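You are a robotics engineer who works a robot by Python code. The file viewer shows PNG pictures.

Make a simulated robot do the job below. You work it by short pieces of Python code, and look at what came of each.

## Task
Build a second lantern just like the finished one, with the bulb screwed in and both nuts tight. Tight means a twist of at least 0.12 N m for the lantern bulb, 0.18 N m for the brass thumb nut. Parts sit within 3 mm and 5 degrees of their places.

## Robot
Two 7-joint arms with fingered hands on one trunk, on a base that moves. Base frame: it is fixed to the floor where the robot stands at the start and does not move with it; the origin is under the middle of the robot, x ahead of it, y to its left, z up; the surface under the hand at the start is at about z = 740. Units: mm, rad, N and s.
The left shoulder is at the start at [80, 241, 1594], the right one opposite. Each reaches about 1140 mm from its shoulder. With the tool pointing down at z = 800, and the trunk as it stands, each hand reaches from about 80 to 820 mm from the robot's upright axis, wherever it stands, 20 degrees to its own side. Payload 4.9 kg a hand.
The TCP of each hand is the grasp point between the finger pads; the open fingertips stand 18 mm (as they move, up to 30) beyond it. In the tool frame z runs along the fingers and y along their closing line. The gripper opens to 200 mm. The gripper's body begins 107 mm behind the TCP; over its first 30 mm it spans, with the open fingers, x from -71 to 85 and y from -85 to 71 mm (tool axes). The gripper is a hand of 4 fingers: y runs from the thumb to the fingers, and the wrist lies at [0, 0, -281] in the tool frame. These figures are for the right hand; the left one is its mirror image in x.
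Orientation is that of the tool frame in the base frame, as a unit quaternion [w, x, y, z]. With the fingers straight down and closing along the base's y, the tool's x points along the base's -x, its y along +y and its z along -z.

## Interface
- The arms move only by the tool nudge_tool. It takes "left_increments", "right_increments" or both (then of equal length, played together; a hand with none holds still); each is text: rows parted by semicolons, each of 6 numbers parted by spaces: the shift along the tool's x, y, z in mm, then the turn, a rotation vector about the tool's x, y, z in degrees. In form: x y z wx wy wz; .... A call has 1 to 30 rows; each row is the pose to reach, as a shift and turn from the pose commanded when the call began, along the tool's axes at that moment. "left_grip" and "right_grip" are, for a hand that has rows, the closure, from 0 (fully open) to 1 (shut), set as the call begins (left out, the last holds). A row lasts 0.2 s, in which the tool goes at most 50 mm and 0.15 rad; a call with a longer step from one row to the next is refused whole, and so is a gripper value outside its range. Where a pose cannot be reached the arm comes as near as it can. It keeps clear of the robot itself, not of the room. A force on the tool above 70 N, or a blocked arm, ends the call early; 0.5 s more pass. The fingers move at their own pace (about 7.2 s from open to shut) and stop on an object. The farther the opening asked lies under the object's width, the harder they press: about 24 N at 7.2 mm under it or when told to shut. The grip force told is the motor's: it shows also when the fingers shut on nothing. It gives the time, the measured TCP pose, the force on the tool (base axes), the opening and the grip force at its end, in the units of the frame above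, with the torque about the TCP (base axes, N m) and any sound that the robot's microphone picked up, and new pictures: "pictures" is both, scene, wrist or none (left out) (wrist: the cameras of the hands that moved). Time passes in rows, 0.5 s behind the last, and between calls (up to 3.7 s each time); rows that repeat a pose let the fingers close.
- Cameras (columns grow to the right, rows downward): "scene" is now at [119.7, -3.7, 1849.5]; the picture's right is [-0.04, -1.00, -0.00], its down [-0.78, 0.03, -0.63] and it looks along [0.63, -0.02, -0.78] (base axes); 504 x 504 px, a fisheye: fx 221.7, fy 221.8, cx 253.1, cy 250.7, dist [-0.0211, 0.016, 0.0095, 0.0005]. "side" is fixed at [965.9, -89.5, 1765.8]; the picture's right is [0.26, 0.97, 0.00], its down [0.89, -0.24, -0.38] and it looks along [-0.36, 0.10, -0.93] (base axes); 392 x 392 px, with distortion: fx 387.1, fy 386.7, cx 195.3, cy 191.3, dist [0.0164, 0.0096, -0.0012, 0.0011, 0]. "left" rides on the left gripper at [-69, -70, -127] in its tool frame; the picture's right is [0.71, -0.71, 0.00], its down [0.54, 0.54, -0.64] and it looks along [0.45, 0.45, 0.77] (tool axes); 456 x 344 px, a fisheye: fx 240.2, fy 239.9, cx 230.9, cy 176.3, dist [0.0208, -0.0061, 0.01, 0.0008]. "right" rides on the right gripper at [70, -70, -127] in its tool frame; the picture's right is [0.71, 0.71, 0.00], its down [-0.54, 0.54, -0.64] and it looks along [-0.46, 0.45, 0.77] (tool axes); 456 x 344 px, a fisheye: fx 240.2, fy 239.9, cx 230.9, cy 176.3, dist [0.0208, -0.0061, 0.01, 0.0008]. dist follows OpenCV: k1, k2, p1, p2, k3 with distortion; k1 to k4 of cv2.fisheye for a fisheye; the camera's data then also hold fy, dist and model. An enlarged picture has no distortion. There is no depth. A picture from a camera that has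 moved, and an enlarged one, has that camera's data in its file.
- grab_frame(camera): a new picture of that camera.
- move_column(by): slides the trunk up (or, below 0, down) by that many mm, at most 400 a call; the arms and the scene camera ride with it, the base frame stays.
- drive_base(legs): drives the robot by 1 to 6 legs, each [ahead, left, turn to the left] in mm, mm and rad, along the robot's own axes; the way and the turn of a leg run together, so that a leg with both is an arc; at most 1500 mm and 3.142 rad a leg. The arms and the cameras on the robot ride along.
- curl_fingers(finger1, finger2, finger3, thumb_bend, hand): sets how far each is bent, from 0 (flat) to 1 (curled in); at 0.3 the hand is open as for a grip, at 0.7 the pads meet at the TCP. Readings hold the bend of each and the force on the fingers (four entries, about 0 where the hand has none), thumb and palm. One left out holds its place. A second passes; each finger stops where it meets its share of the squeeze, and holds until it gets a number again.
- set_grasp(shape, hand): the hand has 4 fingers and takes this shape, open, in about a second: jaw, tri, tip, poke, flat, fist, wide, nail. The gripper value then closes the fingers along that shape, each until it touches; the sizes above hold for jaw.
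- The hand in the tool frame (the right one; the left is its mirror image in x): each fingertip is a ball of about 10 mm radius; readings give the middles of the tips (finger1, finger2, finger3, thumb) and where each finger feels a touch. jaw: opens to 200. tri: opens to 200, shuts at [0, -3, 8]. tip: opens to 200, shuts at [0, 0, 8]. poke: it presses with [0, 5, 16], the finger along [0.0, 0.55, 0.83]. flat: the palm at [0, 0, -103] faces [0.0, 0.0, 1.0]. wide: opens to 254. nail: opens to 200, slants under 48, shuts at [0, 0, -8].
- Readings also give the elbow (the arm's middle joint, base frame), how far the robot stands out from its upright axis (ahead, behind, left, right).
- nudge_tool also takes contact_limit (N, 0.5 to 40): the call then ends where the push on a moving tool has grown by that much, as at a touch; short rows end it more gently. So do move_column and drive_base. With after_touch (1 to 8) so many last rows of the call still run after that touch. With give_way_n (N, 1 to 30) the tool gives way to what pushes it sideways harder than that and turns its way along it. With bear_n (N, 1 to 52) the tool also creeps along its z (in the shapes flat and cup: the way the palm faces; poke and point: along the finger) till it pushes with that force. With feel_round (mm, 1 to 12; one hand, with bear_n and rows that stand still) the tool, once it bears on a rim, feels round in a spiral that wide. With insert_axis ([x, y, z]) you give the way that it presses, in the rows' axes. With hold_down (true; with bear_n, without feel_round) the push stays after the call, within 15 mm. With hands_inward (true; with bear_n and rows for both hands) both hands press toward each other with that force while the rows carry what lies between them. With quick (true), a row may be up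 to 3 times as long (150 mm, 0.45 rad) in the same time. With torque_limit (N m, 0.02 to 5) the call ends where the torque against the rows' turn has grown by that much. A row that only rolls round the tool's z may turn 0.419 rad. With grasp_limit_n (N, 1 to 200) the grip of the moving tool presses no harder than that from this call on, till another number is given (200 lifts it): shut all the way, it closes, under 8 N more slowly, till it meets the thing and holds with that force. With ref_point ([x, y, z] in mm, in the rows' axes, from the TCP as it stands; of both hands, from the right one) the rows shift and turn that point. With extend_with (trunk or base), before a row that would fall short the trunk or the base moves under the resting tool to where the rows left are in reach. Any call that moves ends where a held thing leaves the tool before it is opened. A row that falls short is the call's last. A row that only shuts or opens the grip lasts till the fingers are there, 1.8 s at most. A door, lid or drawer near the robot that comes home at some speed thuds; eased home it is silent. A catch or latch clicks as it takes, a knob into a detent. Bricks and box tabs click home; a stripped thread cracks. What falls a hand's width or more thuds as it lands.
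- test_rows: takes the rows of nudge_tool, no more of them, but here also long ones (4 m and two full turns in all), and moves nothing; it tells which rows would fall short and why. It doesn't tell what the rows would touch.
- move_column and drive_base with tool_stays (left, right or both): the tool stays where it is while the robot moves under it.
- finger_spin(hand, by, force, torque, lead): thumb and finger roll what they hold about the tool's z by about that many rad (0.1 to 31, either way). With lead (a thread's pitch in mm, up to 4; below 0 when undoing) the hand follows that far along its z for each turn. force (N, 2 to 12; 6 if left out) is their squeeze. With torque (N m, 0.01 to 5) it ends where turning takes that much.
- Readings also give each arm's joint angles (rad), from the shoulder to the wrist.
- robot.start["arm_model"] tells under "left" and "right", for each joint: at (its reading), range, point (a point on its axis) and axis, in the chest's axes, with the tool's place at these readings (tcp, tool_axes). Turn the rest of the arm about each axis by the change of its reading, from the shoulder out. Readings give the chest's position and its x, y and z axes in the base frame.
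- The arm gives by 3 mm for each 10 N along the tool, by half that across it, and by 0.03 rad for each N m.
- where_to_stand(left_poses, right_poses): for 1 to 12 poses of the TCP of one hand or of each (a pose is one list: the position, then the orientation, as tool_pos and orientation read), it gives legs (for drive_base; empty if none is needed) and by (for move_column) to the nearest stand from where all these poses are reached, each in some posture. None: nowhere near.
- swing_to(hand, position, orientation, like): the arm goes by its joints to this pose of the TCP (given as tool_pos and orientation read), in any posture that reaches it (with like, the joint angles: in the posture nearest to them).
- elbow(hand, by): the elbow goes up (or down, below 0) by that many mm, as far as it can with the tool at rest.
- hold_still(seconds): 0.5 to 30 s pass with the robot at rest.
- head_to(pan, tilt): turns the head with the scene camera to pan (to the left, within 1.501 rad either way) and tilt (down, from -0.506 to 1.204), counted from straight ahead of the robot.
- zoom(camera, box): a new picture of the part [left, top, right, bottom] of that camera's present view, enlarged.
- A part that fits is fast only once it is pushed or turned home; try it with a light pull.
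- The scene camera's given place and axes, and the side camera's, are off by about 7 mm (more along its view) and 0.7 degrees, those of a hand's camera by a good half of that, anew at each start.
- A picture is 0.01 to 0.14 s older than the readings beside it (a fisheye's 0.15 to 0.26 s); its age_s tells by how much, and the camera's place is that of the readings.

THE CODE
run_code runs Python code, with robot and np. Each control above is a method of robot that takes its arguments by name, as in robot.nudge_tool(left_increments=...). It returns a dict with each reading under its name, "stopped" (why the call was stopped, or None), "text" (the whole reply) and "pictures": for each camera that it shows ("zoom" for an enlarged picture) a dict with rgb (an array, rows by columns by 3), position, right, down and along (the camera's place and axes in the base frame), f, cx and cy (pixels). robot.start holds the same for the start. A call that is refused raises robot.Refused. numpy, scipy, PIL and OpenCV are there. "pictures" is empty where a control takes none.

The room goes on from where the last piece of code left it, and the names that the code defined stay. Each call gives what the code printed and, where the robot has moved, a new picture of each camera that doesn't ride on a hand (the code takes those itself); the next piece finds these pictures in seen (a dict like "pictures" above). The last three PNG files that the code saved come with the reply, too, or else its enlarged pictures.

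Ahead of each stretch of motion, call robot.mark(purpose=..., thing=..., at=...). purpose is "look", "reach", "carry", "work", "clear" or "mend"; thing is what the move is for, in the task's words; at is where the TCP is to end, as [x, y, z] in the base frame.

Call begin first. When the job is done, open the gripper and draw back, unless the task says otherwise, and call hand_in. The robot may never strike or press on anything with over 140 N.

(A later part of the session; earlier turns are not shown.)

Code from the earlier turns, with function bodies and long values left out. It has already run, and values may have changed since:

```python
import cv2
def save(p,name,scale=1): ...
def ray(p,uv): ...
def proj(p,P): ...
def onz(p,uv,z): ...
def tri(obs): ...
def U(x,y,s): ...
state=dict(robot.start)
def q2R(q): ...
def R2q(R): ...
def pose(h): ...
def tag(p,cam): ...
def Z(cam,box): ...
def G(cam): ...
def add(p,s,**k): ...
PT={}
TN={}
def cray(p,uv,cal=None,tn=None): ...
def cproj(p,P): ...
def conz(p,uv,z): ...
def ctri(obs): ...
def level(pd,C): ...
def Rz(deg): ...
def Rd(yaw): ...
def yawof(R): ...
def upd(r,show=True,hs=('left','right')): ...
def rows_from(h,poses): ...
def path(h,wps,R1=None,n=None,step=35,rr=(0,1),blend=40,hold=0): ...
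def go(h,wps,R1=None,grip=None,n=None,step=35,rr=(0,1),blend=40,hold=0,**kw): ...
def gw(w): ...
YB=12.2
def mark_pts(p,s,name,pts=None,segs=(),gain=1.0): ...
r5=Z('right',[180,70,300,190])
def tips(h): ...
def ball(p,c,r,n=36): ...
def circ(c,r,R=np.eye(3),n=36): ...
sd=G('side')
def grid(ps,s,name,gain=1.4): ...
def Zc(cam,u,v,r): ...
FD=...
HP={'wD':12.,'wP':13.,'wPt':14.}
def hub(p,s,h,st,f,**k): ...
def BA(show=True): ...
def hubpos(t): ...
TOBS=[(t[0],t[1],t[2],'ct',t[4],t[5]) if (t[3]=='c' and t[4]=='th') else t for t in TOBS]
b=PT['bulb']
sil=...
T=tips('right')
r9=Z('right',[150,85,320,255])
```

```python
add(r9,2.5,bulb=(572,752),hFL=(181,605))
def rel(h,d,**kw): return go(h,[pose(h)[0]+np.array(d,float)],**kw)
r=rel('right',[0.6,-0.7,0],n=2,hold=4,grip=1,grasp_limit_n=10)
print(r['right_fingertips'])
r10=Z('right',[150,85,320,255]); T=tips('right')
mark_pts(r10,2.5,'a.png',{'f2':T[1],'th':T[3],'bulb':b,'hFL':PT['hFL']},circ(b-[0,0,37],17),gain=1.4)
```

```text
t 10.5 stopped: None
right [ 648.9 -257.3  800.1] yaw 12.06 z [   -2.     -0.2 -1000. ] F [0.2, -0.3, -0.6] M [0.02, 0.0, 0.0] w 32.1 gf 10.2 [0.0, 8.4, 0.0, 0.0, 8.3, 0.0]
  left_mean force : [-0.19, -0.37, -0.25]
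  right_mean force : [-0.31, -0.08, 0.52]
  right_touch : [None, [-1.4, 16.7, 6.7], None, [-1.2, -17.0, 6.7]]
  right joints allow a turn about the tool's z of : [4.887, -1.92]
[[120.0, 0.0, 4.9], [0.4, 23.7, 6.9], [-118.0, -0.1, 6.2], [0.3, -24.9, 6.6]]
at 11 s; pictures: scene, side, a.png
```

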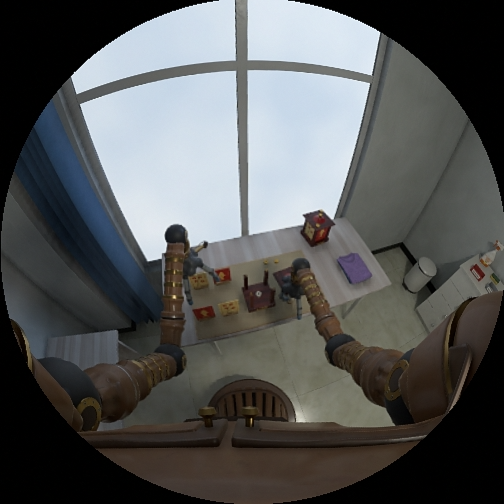

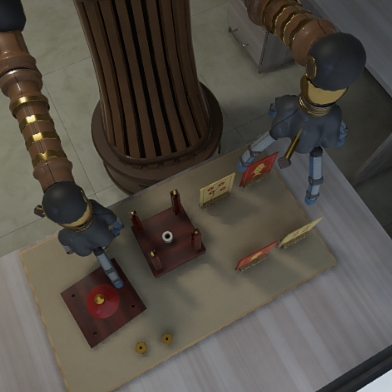

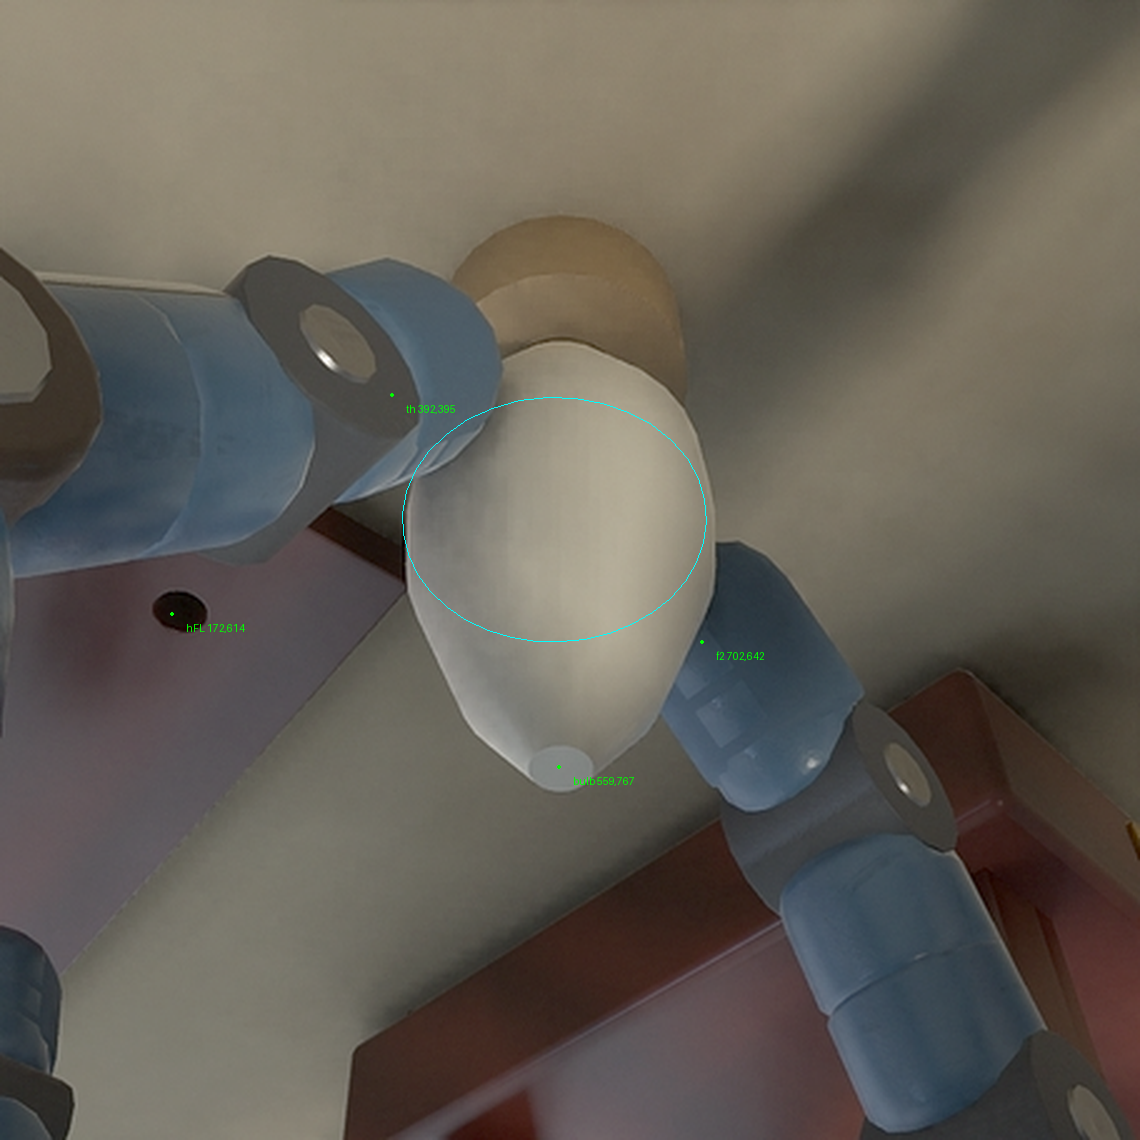

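```python
so=PT['sock']; p0=pose('right')[0]
robot.mark(purpose='carry',thing='lantern bulb',at=[684,-86,845])
r=go('right',[[p0[0],p0[1],995],[683.8,-86,995],[683.8,-86,866]],Rd(YB),step=32,blend=60)
print(r['right_fingertips'])
r11=Z('right',[150,60,320,230])
mark_pts(r11,2.5,'a.png',None,circ(so,14)+circ(so,7.5),gain=1.4)
sc=G('scene'); u=cproj(sc,so+[0,0,30]); s7=Zc('scene',*u,20); mark_pts(s7,2,'b.png',gain=1.4)
u=cproj(sd,so+[0,0,30]); d7=Zc('side',*u,50); mark_pts(d7,2.5,'c.png',gain=1.4)
```

```text
t 15.2 stopped: None
right [682.7 -84.1 867.6] yaw 12.06 z [   -2.     -0.2 -1000. ] F [-1.3, -0.4, -0.8] M [-0.05, -0.01, 0.01] w 32.1 gf 10.2 [0.1, 8.3, 0.0, 0.0, 8.3, 0.1]
  right_touch : [None, [-1.1, 16.9, 7.5], None, [-1.1, -17.3, 6.8]]
  right joints allow a turn about the tool's z of : [4.538, -2.094]
[[118.9, 0.8, 4.8], [0.4, 23.7, 6.9], [-117.4, -0.3, 6.2], [0.3, -24.9, 6.6]]
at 15 s; pictures: scene, side, a.png, b.png, c.png
```

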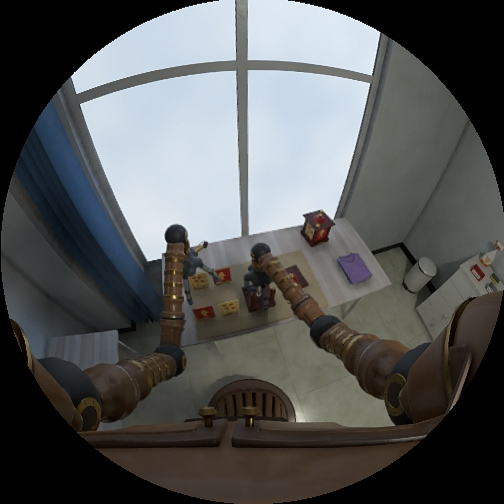

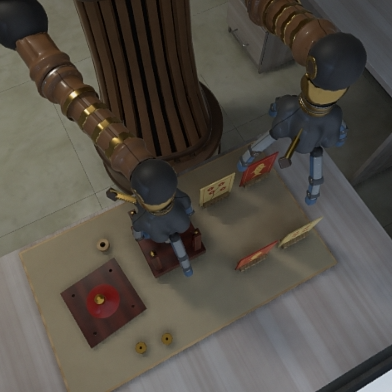

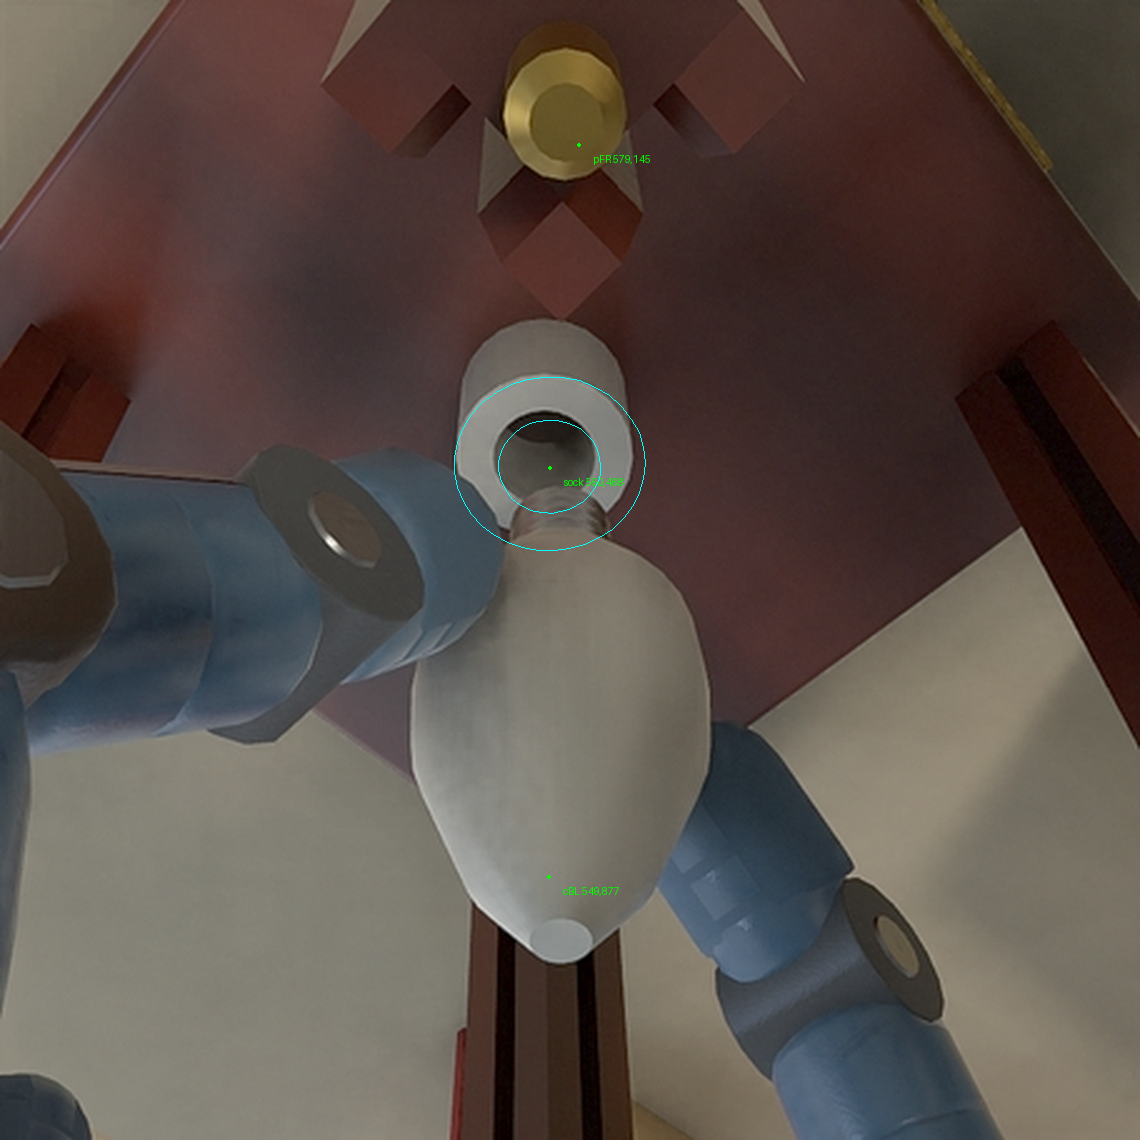

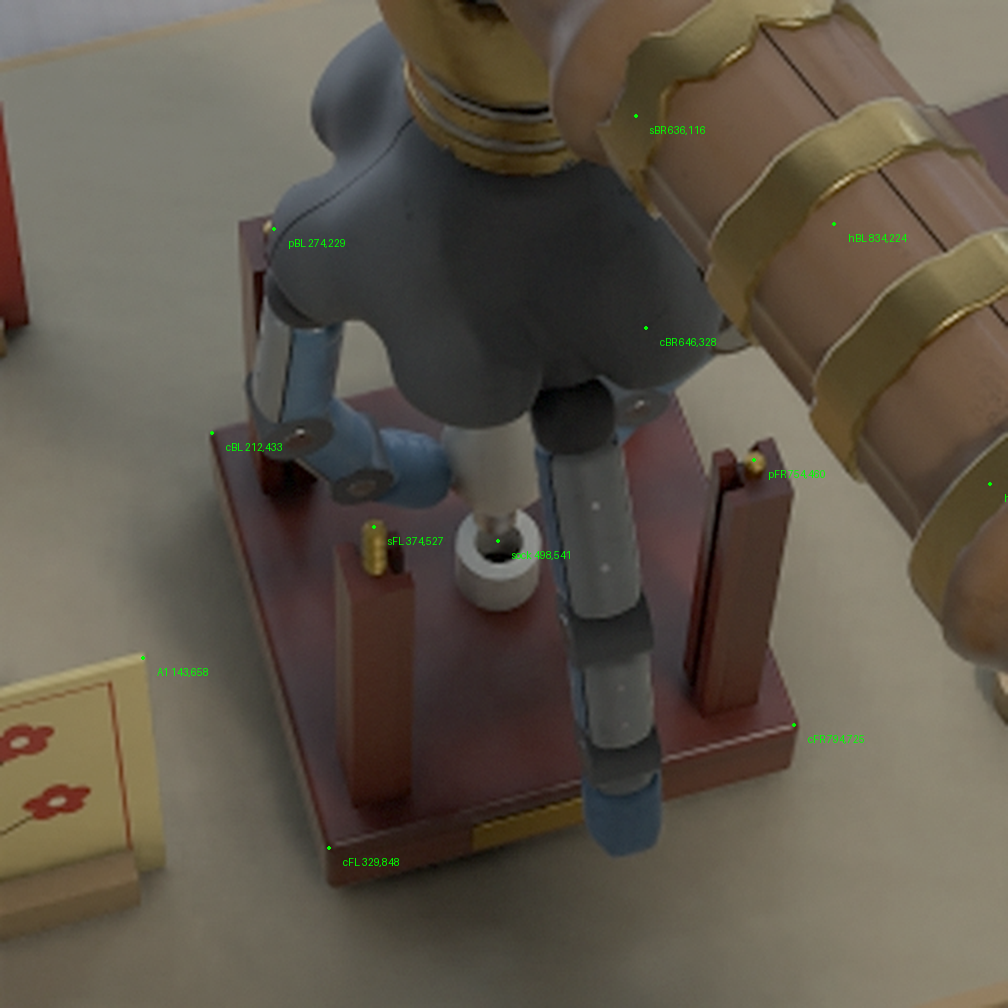

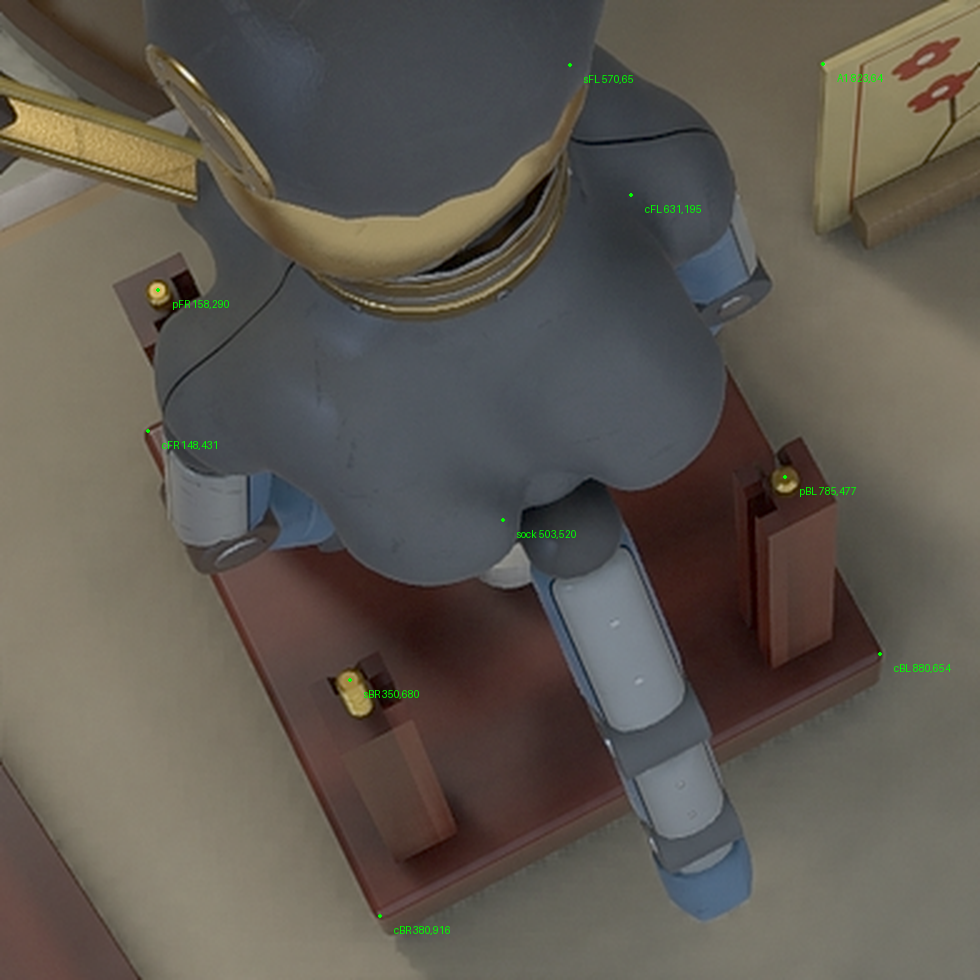

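```python
add(r11,2.5,sock=(545,456),pFR=(565,120))
BA(['sock','pFR','pBL','sFL','sBR','bulb'])
g=G('right'); u=cproj(g,PT['pFR']); r12=Zc('right',u[0],u[1],62); mark_pts(r12,2.5,'a.png',{'p':PT['pFR']},gain=1.8)
u=cproj(g,PT['sock']+[0,0,10]); r13=Zc('right',u[0],u[1],35)
p,R=pose('right')
mark_pts(r13,2.5,'b.png',{'s':PT['sock']},circ(PT['sock'],7.4)+circ(p+R@[0,0,52.5],6.5)+circ(p+R@[0,0,40],6.5),gain=1.4)
print(R.T@(PT['sock']-p), R.T@(conz(r11,U(561,941,2.5),p[2]+29)-p), TN[('right',state['time_s'])])
```

```text
bulb [ 649.49 -257.73  829.59] sd [0.3 0.4 2.6] res [0.3 0.2 0.9 0.1 1.3 0.2]
pBL [726.58 -20.72 918.12] sd [0.3 0.4 2.6] res [0.2 0.1 0.4]
pFR [ 642.36 -151.59  918.24] sd [0.2 0.4 2.6] res [0.3 0.4 0.  0.1 0.1]
sBR [ 749.94 -128.32  933.43] sd [0.3 0.4 2.6] res [0.6 0.1 0.7]
sFL [619.05 -43.82 933.42] sd [0.3 0.4 2.6] res [0.4 0.5]
sock [684.71 -86.35 800.9 ] sd [0.3 0.4 2.6] res [0.1 0.8 0.3 0.7 0.7]
hub res [0.1 0.2 0.5 0.7 0.2 0.2 0.  0.2 0.2 0.3 0.2 0.4 1.1 0.4 0.4 0.4 0.6 0.3
 0.1 0.  0.2 0.5 0.1 0.2 0.3 0.  0.1 0.7 0.1]
{'wD': 9.8, 'wP': 10.8, 'wPt': 10.8, 'rDo': 106.3, 'zDo': -17.1, 'rPo': 93.0, 'zPo': -56.3, 'rPc': 72.5, 'zPc': -46.7, 'rDc': 58.0, 'zDc': -7.5, 'rPct': 77.3, 'zPct': -46.0, 'rDct': 52.7, 'zDct': -12.0}
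scene [  0.34 -12.24  -6.7 ] [-0.37 -0.56 -1.47]
side [1.27 0.89 2.82] [-0.03  0.23 -0.51]
left [-0.24 -0.83 -2.48] [ 0.01 -0.08  0.05]
right [-3.14 -3.76  1.15] [-0.3  -0.09  0.05]
[-1.63 -2.63 66.7 ] [ -2.17  -0.65 -29.  ] [-0.22  0.61 -0.24 -0.   -0.   -0.  ]
at 15 s; pictures: a.png, b.png
```

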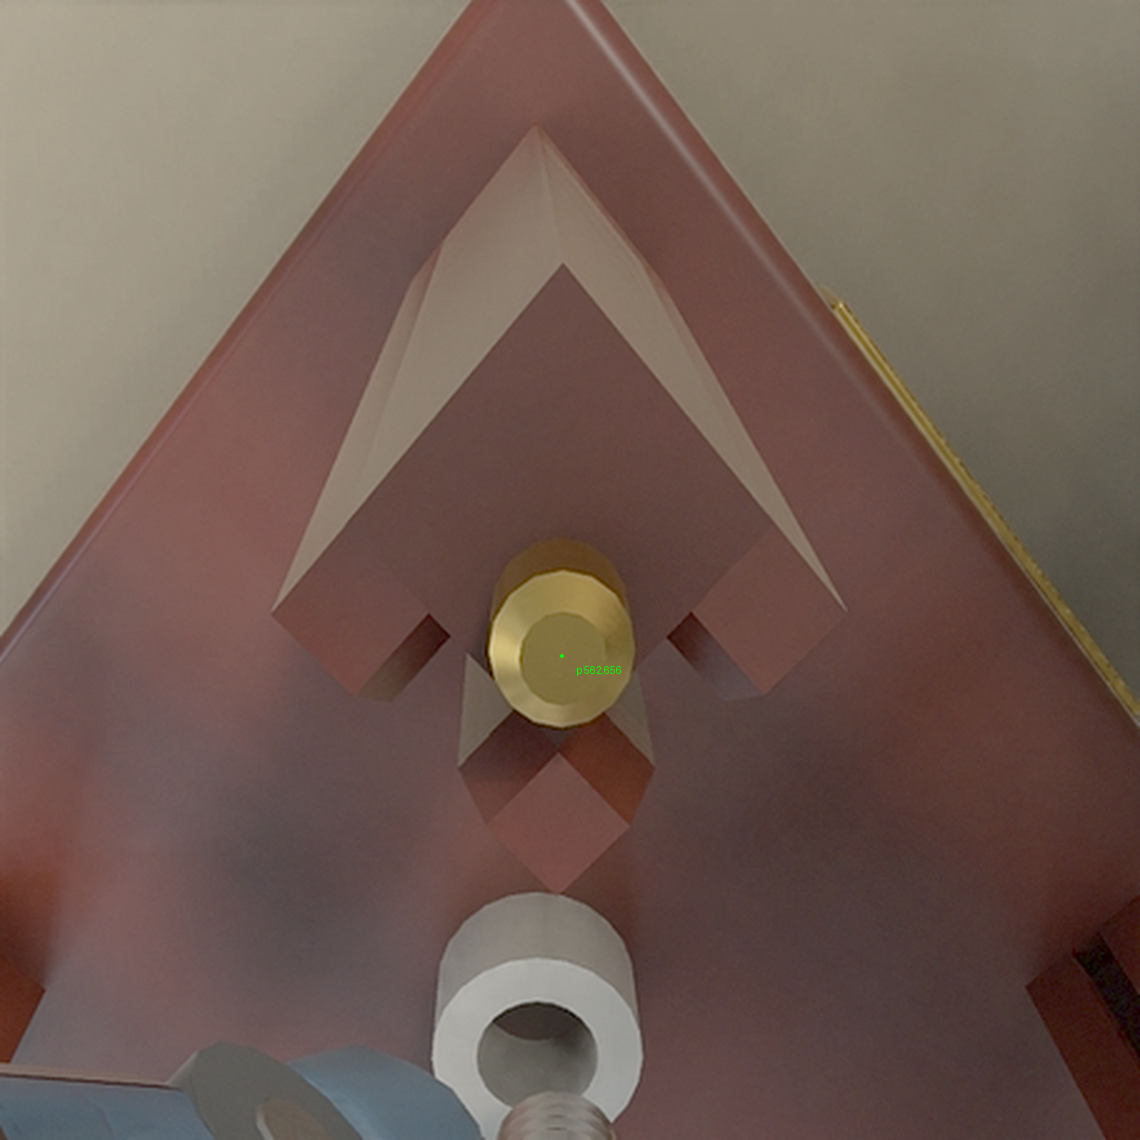

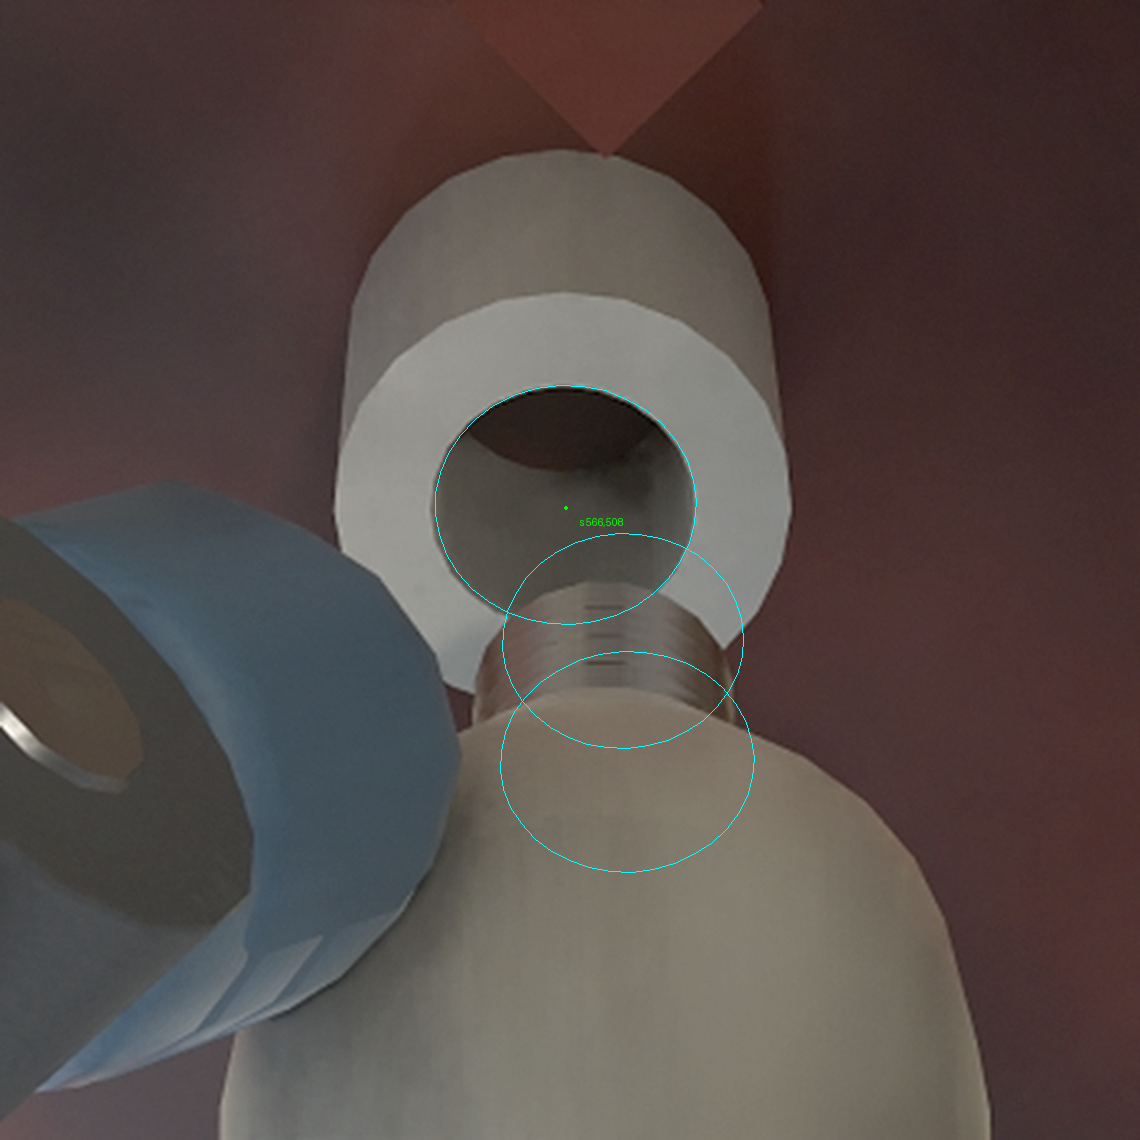

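```python
def trel(h,rows,grip=None,**kw):
    rows=[list(r)+[0]*(6-len(r)) for r in rows]
    a={h+'_increments':'; '.join(' '.join('%.3f'%v for v in r) for r in rows)}
    if grip is not None: a[h+'_grip']=grip
    return upd(robot.nudge_tool(**a,**kw),hs=(h,))
rows=[[0,-1.3,4],[0,-2.5,8],[0,-2.6,11]]+[[0,-2.6,z] for z in np.arange(13,40,2)]
r=trel('right',rows,contact_limit=4)
g=G('right'); u=cproj(g,PT['sock']+[0,0,15]); r14=Zc('right',u[0],u[1],60)
mark_pts(r14,2.5,'b.png',{'s':PT['sock']},circ(PT['sock'],13),gain=1.4)
sc=G('scene'); u=cproj(sc,so+[0,0,30]); s7=Zc('scene',*u,20); mark_pts(s7,2,'a.png',gain=1.4)
```

```text
t 18.1 stopped: stopped in row 12 (right hand): the force on the tool changed by as much as was asked; the commanded pose now lies on the row's line, as far along as the tool got
right [683.  -87.3 842. ] yaw 12.06 z [   -2.     -0.2 -1000. ] F [-0.6, 1.6, 0.9] M [-0.03, 0.01, -0.02] w 31.8 gf 10.3 [0.1, 9.8, 0.0, 0.0, 7.6, 0.0]
  right_touch : [None, [-1.1, 17.5, 6.3], None, [-1.3, -16.9, 6.8]]
  right joints allow a turn about the tool's z of : [4.538, -1.92]
  stopped in row 12 (right hand) : the force on the tool changed by as much as was asked; the commanded pose now lies on the row's line, as far along as the tool got
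at 18 s; pictures: scene, side, b.png, a.png
```

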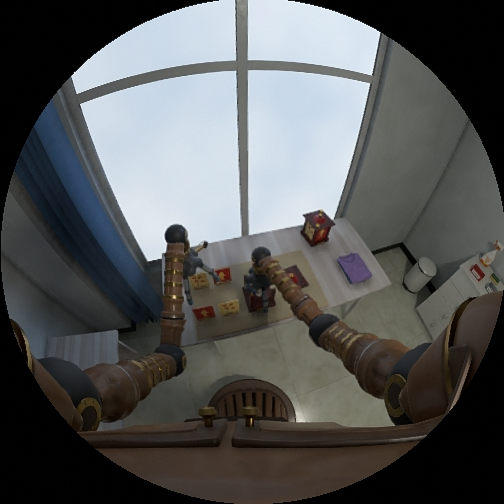

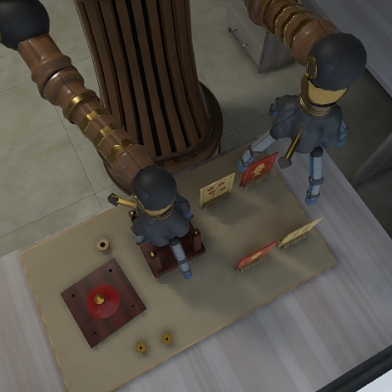

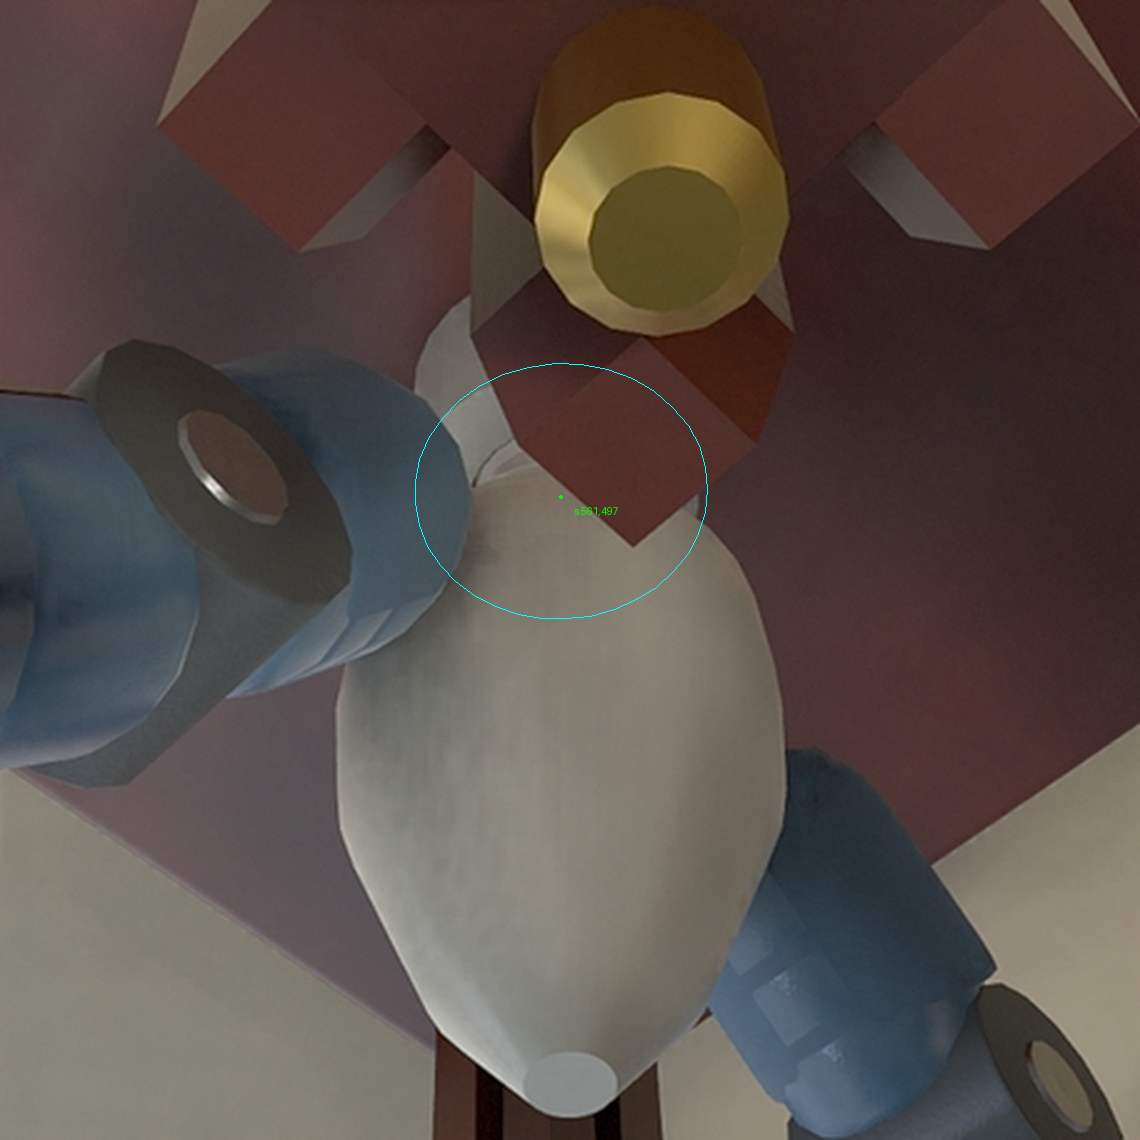

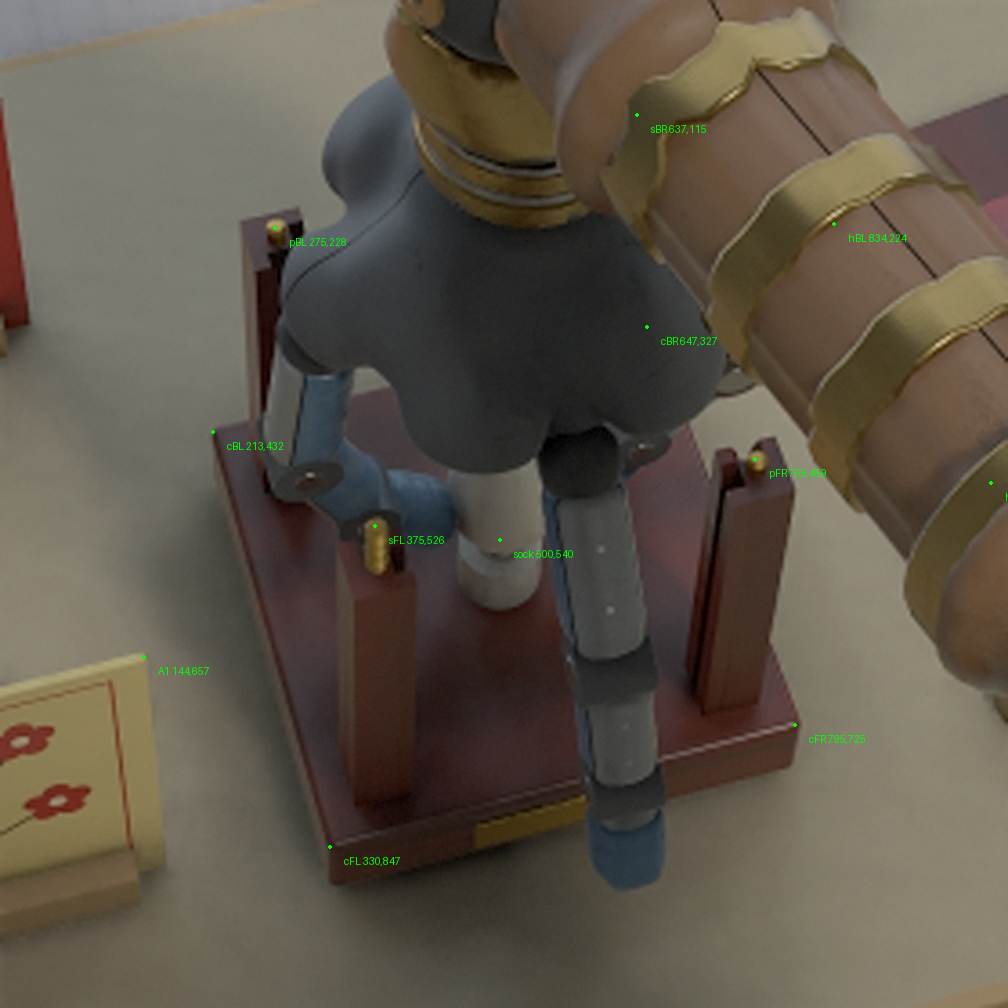

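```python
robot.mark(purpose='work',thing='lantern bulb',at=[683,-87,835])
r=upd(robot.finger_spin(hand='right',by=6.3,force=9,torque=0.16,lead=2.8),hs=('right',))
g=G('right'); r15=Zc('right',u_b[0],u_b[1],70) if 'u_b' in globals() else Z('right',[150,85,320,255])
mark_pts(r15,2.5,'b.png',{'s':PT['sock'],'p':PT['pFR']},gain=1.4)
sc=G('scene'); u=cproj(sc,so+[0,0,30]); s7=Zc('scene',*u,20); mark_pts(s7,2,'a.png',gain=1.4)
```

```text
t 28.8 stopped: the twist at the wrist rose to the torque asked for
right [684.2 -85.9 842.1] yaw -25.18 z [   -4.3    -1.1 -1000. ] F [-0.5, -0.2, 0.0] M [-0.01, 0.0, 0.0] w 44.1 gf 0.1 [0.1, 0.0, 0.1, 0.0, 0.0, 0.0]
  left_mean force : [-0.08, 0.22, 0.11]
  right_mean force : [-0.39, -0.14, -0.05]
  fingers rolled : 0.506
  strokes : 2
at 29 s; pictures: scene, side, b.png, a.png
```

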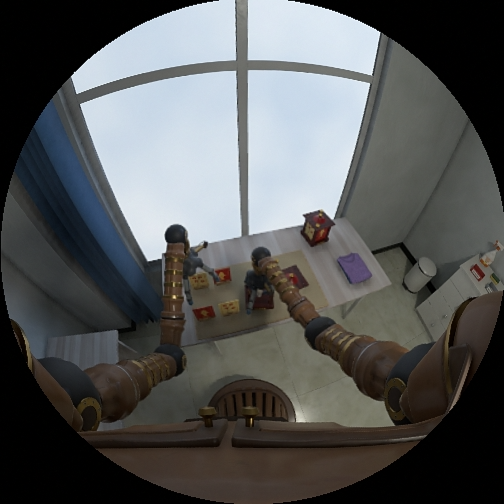

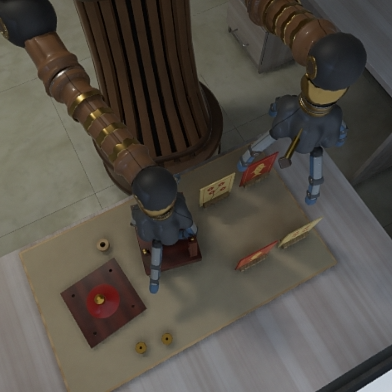

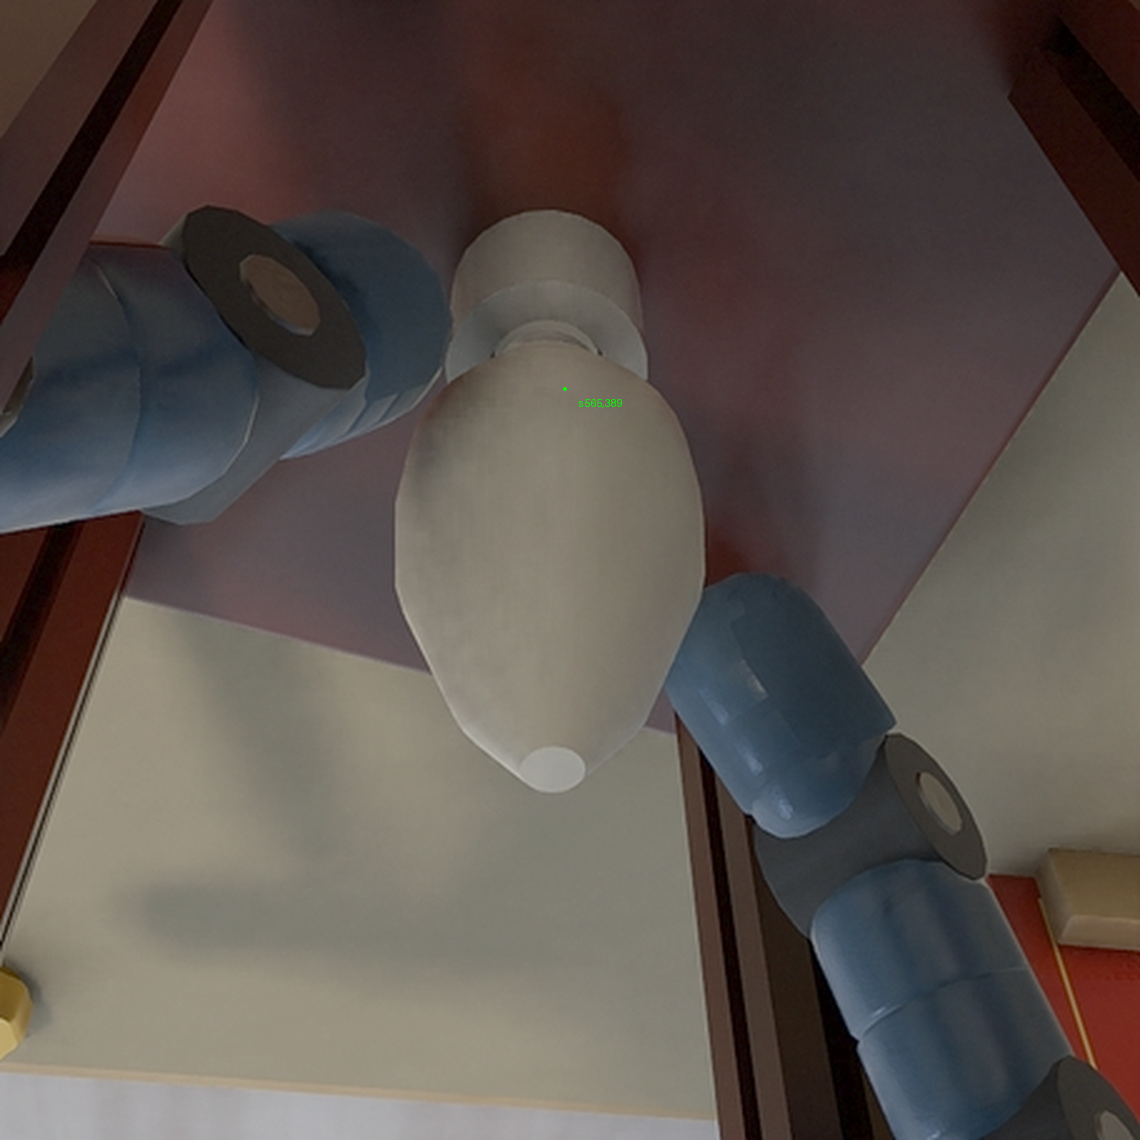

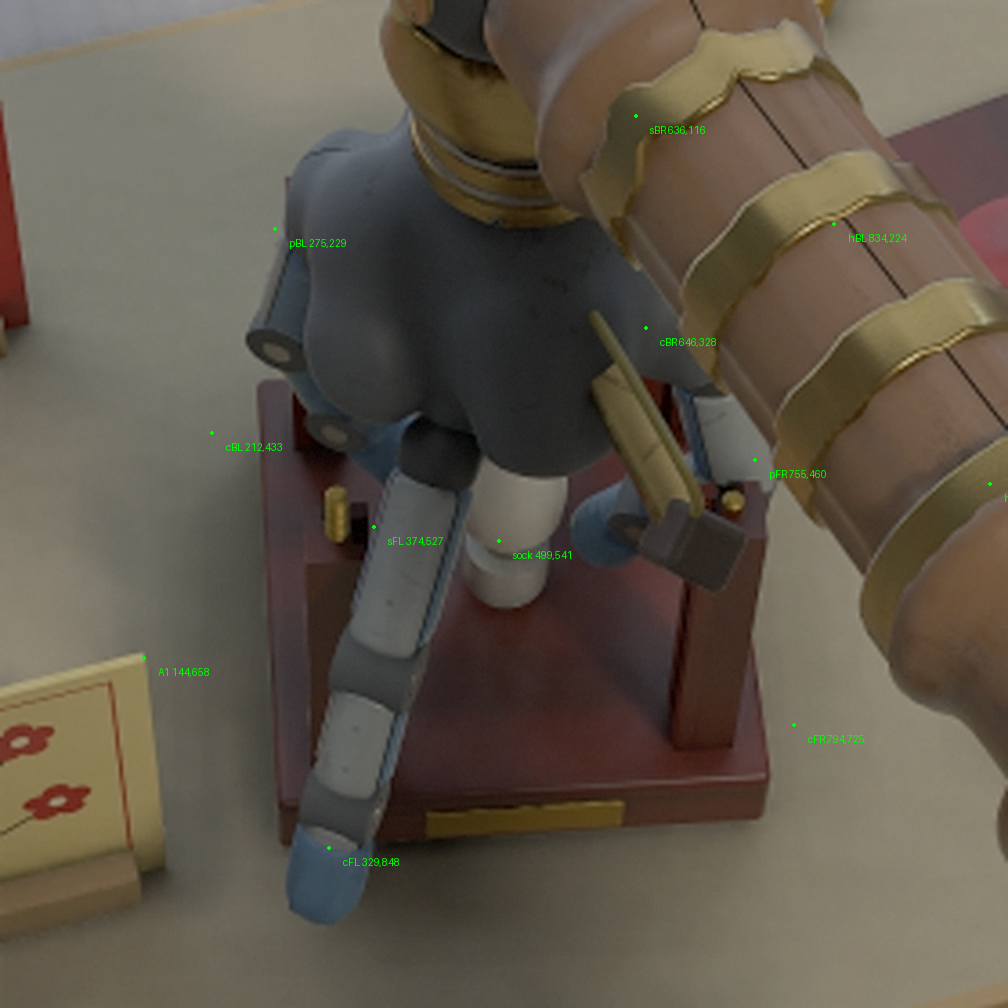

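```python
print(r['text'])
u=cproj(sd,so+[0,0,30]); d8=Zc('side',*u,50); mark_pts(d8,2.5,'c.png',{},gain=1.5)
g=G('right'); mark_pts(g,2.5,'a.png',{},gain=1.5)
```

```text
time_s: 28.8
left_tool_pos: [642.0, 216.6, 1030.5]
left_orientation: [-0.001, 0.0, 1.0, 0.0]
left_force: [-0.1, -0.6, 0.2]
left_mean force: [-0.08, 0.22, 0.11]
left_moment: [0.01, 0.0, 0.03]
left_width: 199.9
left_finger_force: 0.1
left_shape: jaw
left_bend: [0.3, 0.3, 0.3, 0.3]
left_finger forces: [0.0, 0.0, 0.1, 0.0, 0.1, 0.0]
left_fingertips: [[-110.2, 0.3, 8.3], [0.7, 109.6, 8.4], [110.2, -0.4, 7.0], [0.5, -109.4, 7.5]]
left_joint angles: [-0.065, 0.288, 0.024, 1.721, -0.009, -2.007, 1.609]
left_elbow: [247.3, 233.0, 1175.7]
right_tool_pos: [684.2, -85.9, 842.1]
right_orientation: [-0.002, 0.218, 0.976, -0.001]
right_force: [-0.5, -0.2, 0.0]
right_mean force: [-0.39, -0.14, -0.05]
right_moment: [-0.01, 0.0, 0.0]
right_width: 44.1
right_finger_force: 0.1
right_shape: tip
right_bend: [0.0, 0.62, 0.0, 0.61]
right_finger forces: [0.1, 0.0, 0.1, 0.0, 0.0, 0.0]
right_fingertips: [[143.5, 0.5, -11.2], [0.3, 31.2, 7.9], [-143.8, -0.2, -10.8], [-0.4, -31.7, 8.4]]
right_joint angles: [0.106, 0.442, -0.59, 1.098, 0.241, -1.475, -0.714]
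right_elbow: [304.1, -241.0, 1204.7]
trunk travel left (down, up): [-612.0, 228.0]
robot x, y, heading: [-1.9, 2.2, 0.001]
stands out: [831.0, 300.0, 337.0, 327.0]
chest position: [7.1, 0.2, 1593.7]
chest axes: [[1.0, 0.0, -0.0043], [0.0, 1.0, -0.0002], [0.0043, 0.0002, 1.0]]
head pan, tilt: [-0.035, 0.883]
fingers rolled: 0.506
strokes: 2
stopped: the twist at the wrist rose to the torque asked for
at 29 s; pictures: c.png, a.png
```

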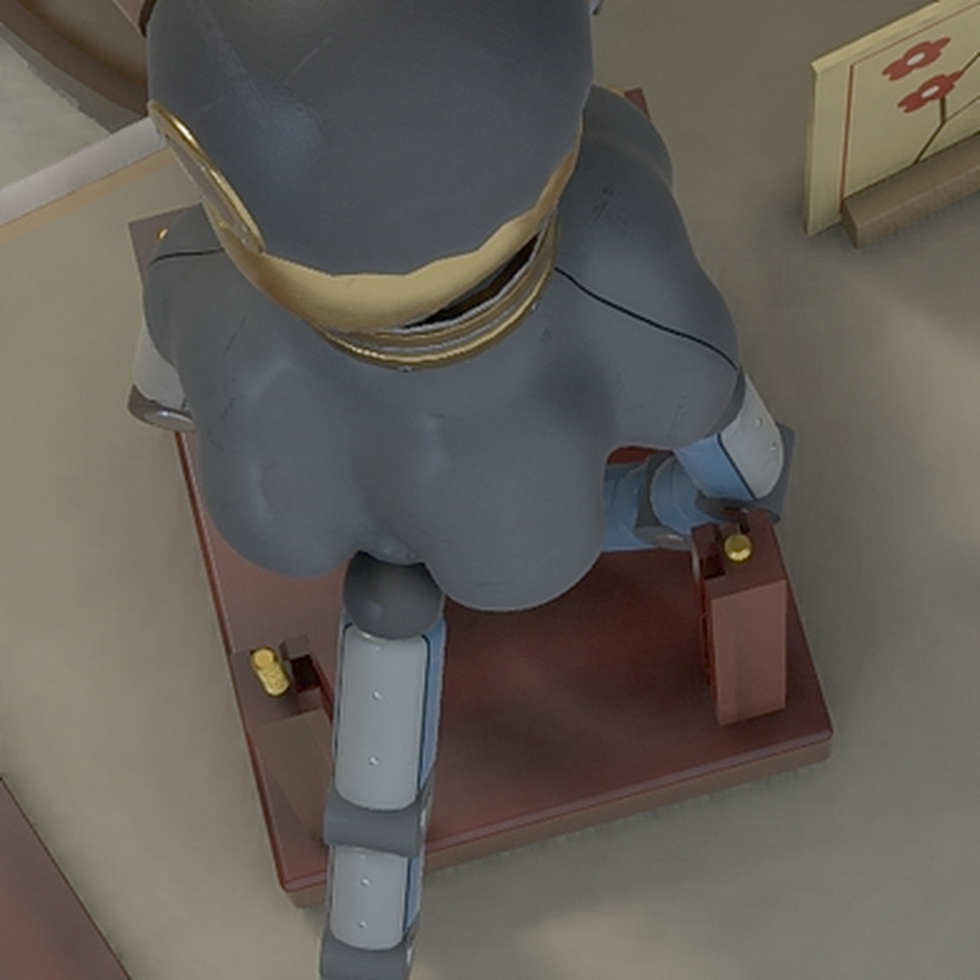

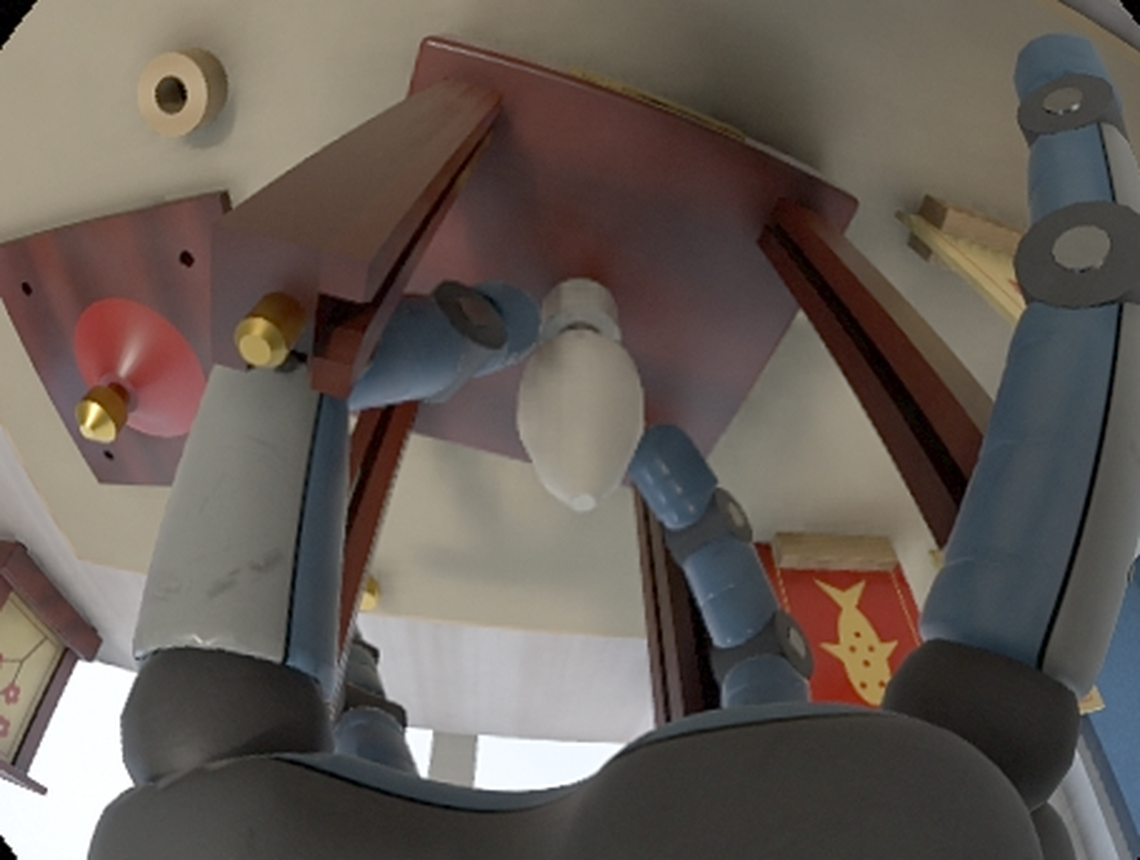

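```python
BM={'sFL':[-55,55,933.4],'sBR':[55,-55,933.4],'pFR':[-55,-55,918.2],'pBL':[55,55,918.2]}
def basefit(obs):
    A=np.array([BM[n][:2] for n,p,uv in obs],float); Bp=np.array([conz(p,uv,BM[n][2])[:2] for n,p,uv in obs])
    a=A-A.mean(0); b_=Bp-Bp.mean(0); th=np.arctan2((a[:,0]*b_[:,1]-a[:,1]*b_[:,0]).sum(),(a*b_).sum())
    R=Rz(np.degrees(th))[:2,:2]; c=Bp.mean(0)-R@A.mean(0)
    print('base',c,'yaw %.2f'%np.degrees(th),'res',np.linalg.norm(A@R.T+c-Bp,axis=1)); return c,np.degrees(th)
BC,BY=basefit([('pBL',d8,U(738,544,2.5)),('sBR',d8,U(264,658,2.5)),('pFR',g,U(256,349,2.5))])
p,R=pose('right'); print(conz(r15,U(552,769,2.5),p[2]+29))
robot.mark(purpose='mend',thing='lantern bulb',at=[BC[0],BC[1],842])
r=go('right',[[BC[0],BC[1],841]],Rd(BY+3))
robot.mark(purpose='work',thing='lantern bulb',at=[BC[0],BC[1],835])
r=upd(robot.finger_spin(hand='right',by=0.35,force=6),hs=('right',))
print(r['right_fingertips'])
r16=Z('right',[150,85,320,255]); mark_pts(r16,2.5,'b.png',{},gain=1.4)
```

```text
base [684.53 -89.28] yaw 0.46 res [0.77 0.5  1.25]
[684.08 -89.09 871.1 ]
t 30.4 stopped: None
right [685.3 -89.4 839.6] yaw 3.78 z [    0.1    -4.  -1000. ] F [0.3, -0.1, -0.1] M [0.01, 0.01, -0.02] w 44.1 gf 0.0 [0.0, 0.0, 0.0, 0.0, 0.0, 0.0]
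  right joints allow a turn about the tool's z of : [4.363, -2.094]
t 35.2 stopped: None
right [684.8 -89.2 839.5] yaw -16.80 z [    0.3     2.  -1000. ] F [0.0, 0.0, -0.2] M [0.0, -0.01, 0.03] w 41.0 gf 0.0 [0.1, 0.1, 0.1, 0.0, 0.0, 0.1]
  left_mean force : [0.07, -0.15, -0.16]
  right_mean force : [0.35, -0.22, -0.13]
  fingers rolled : 0.349
  strokes : 1
[[143.4, 0.1, -11.7], [0.3, 30.4, 7.5], [-143.2, 0.1, -11.4], [0.3, -31.1, 9.3]]
at 35 s; pictures: scene, side, b.png
```

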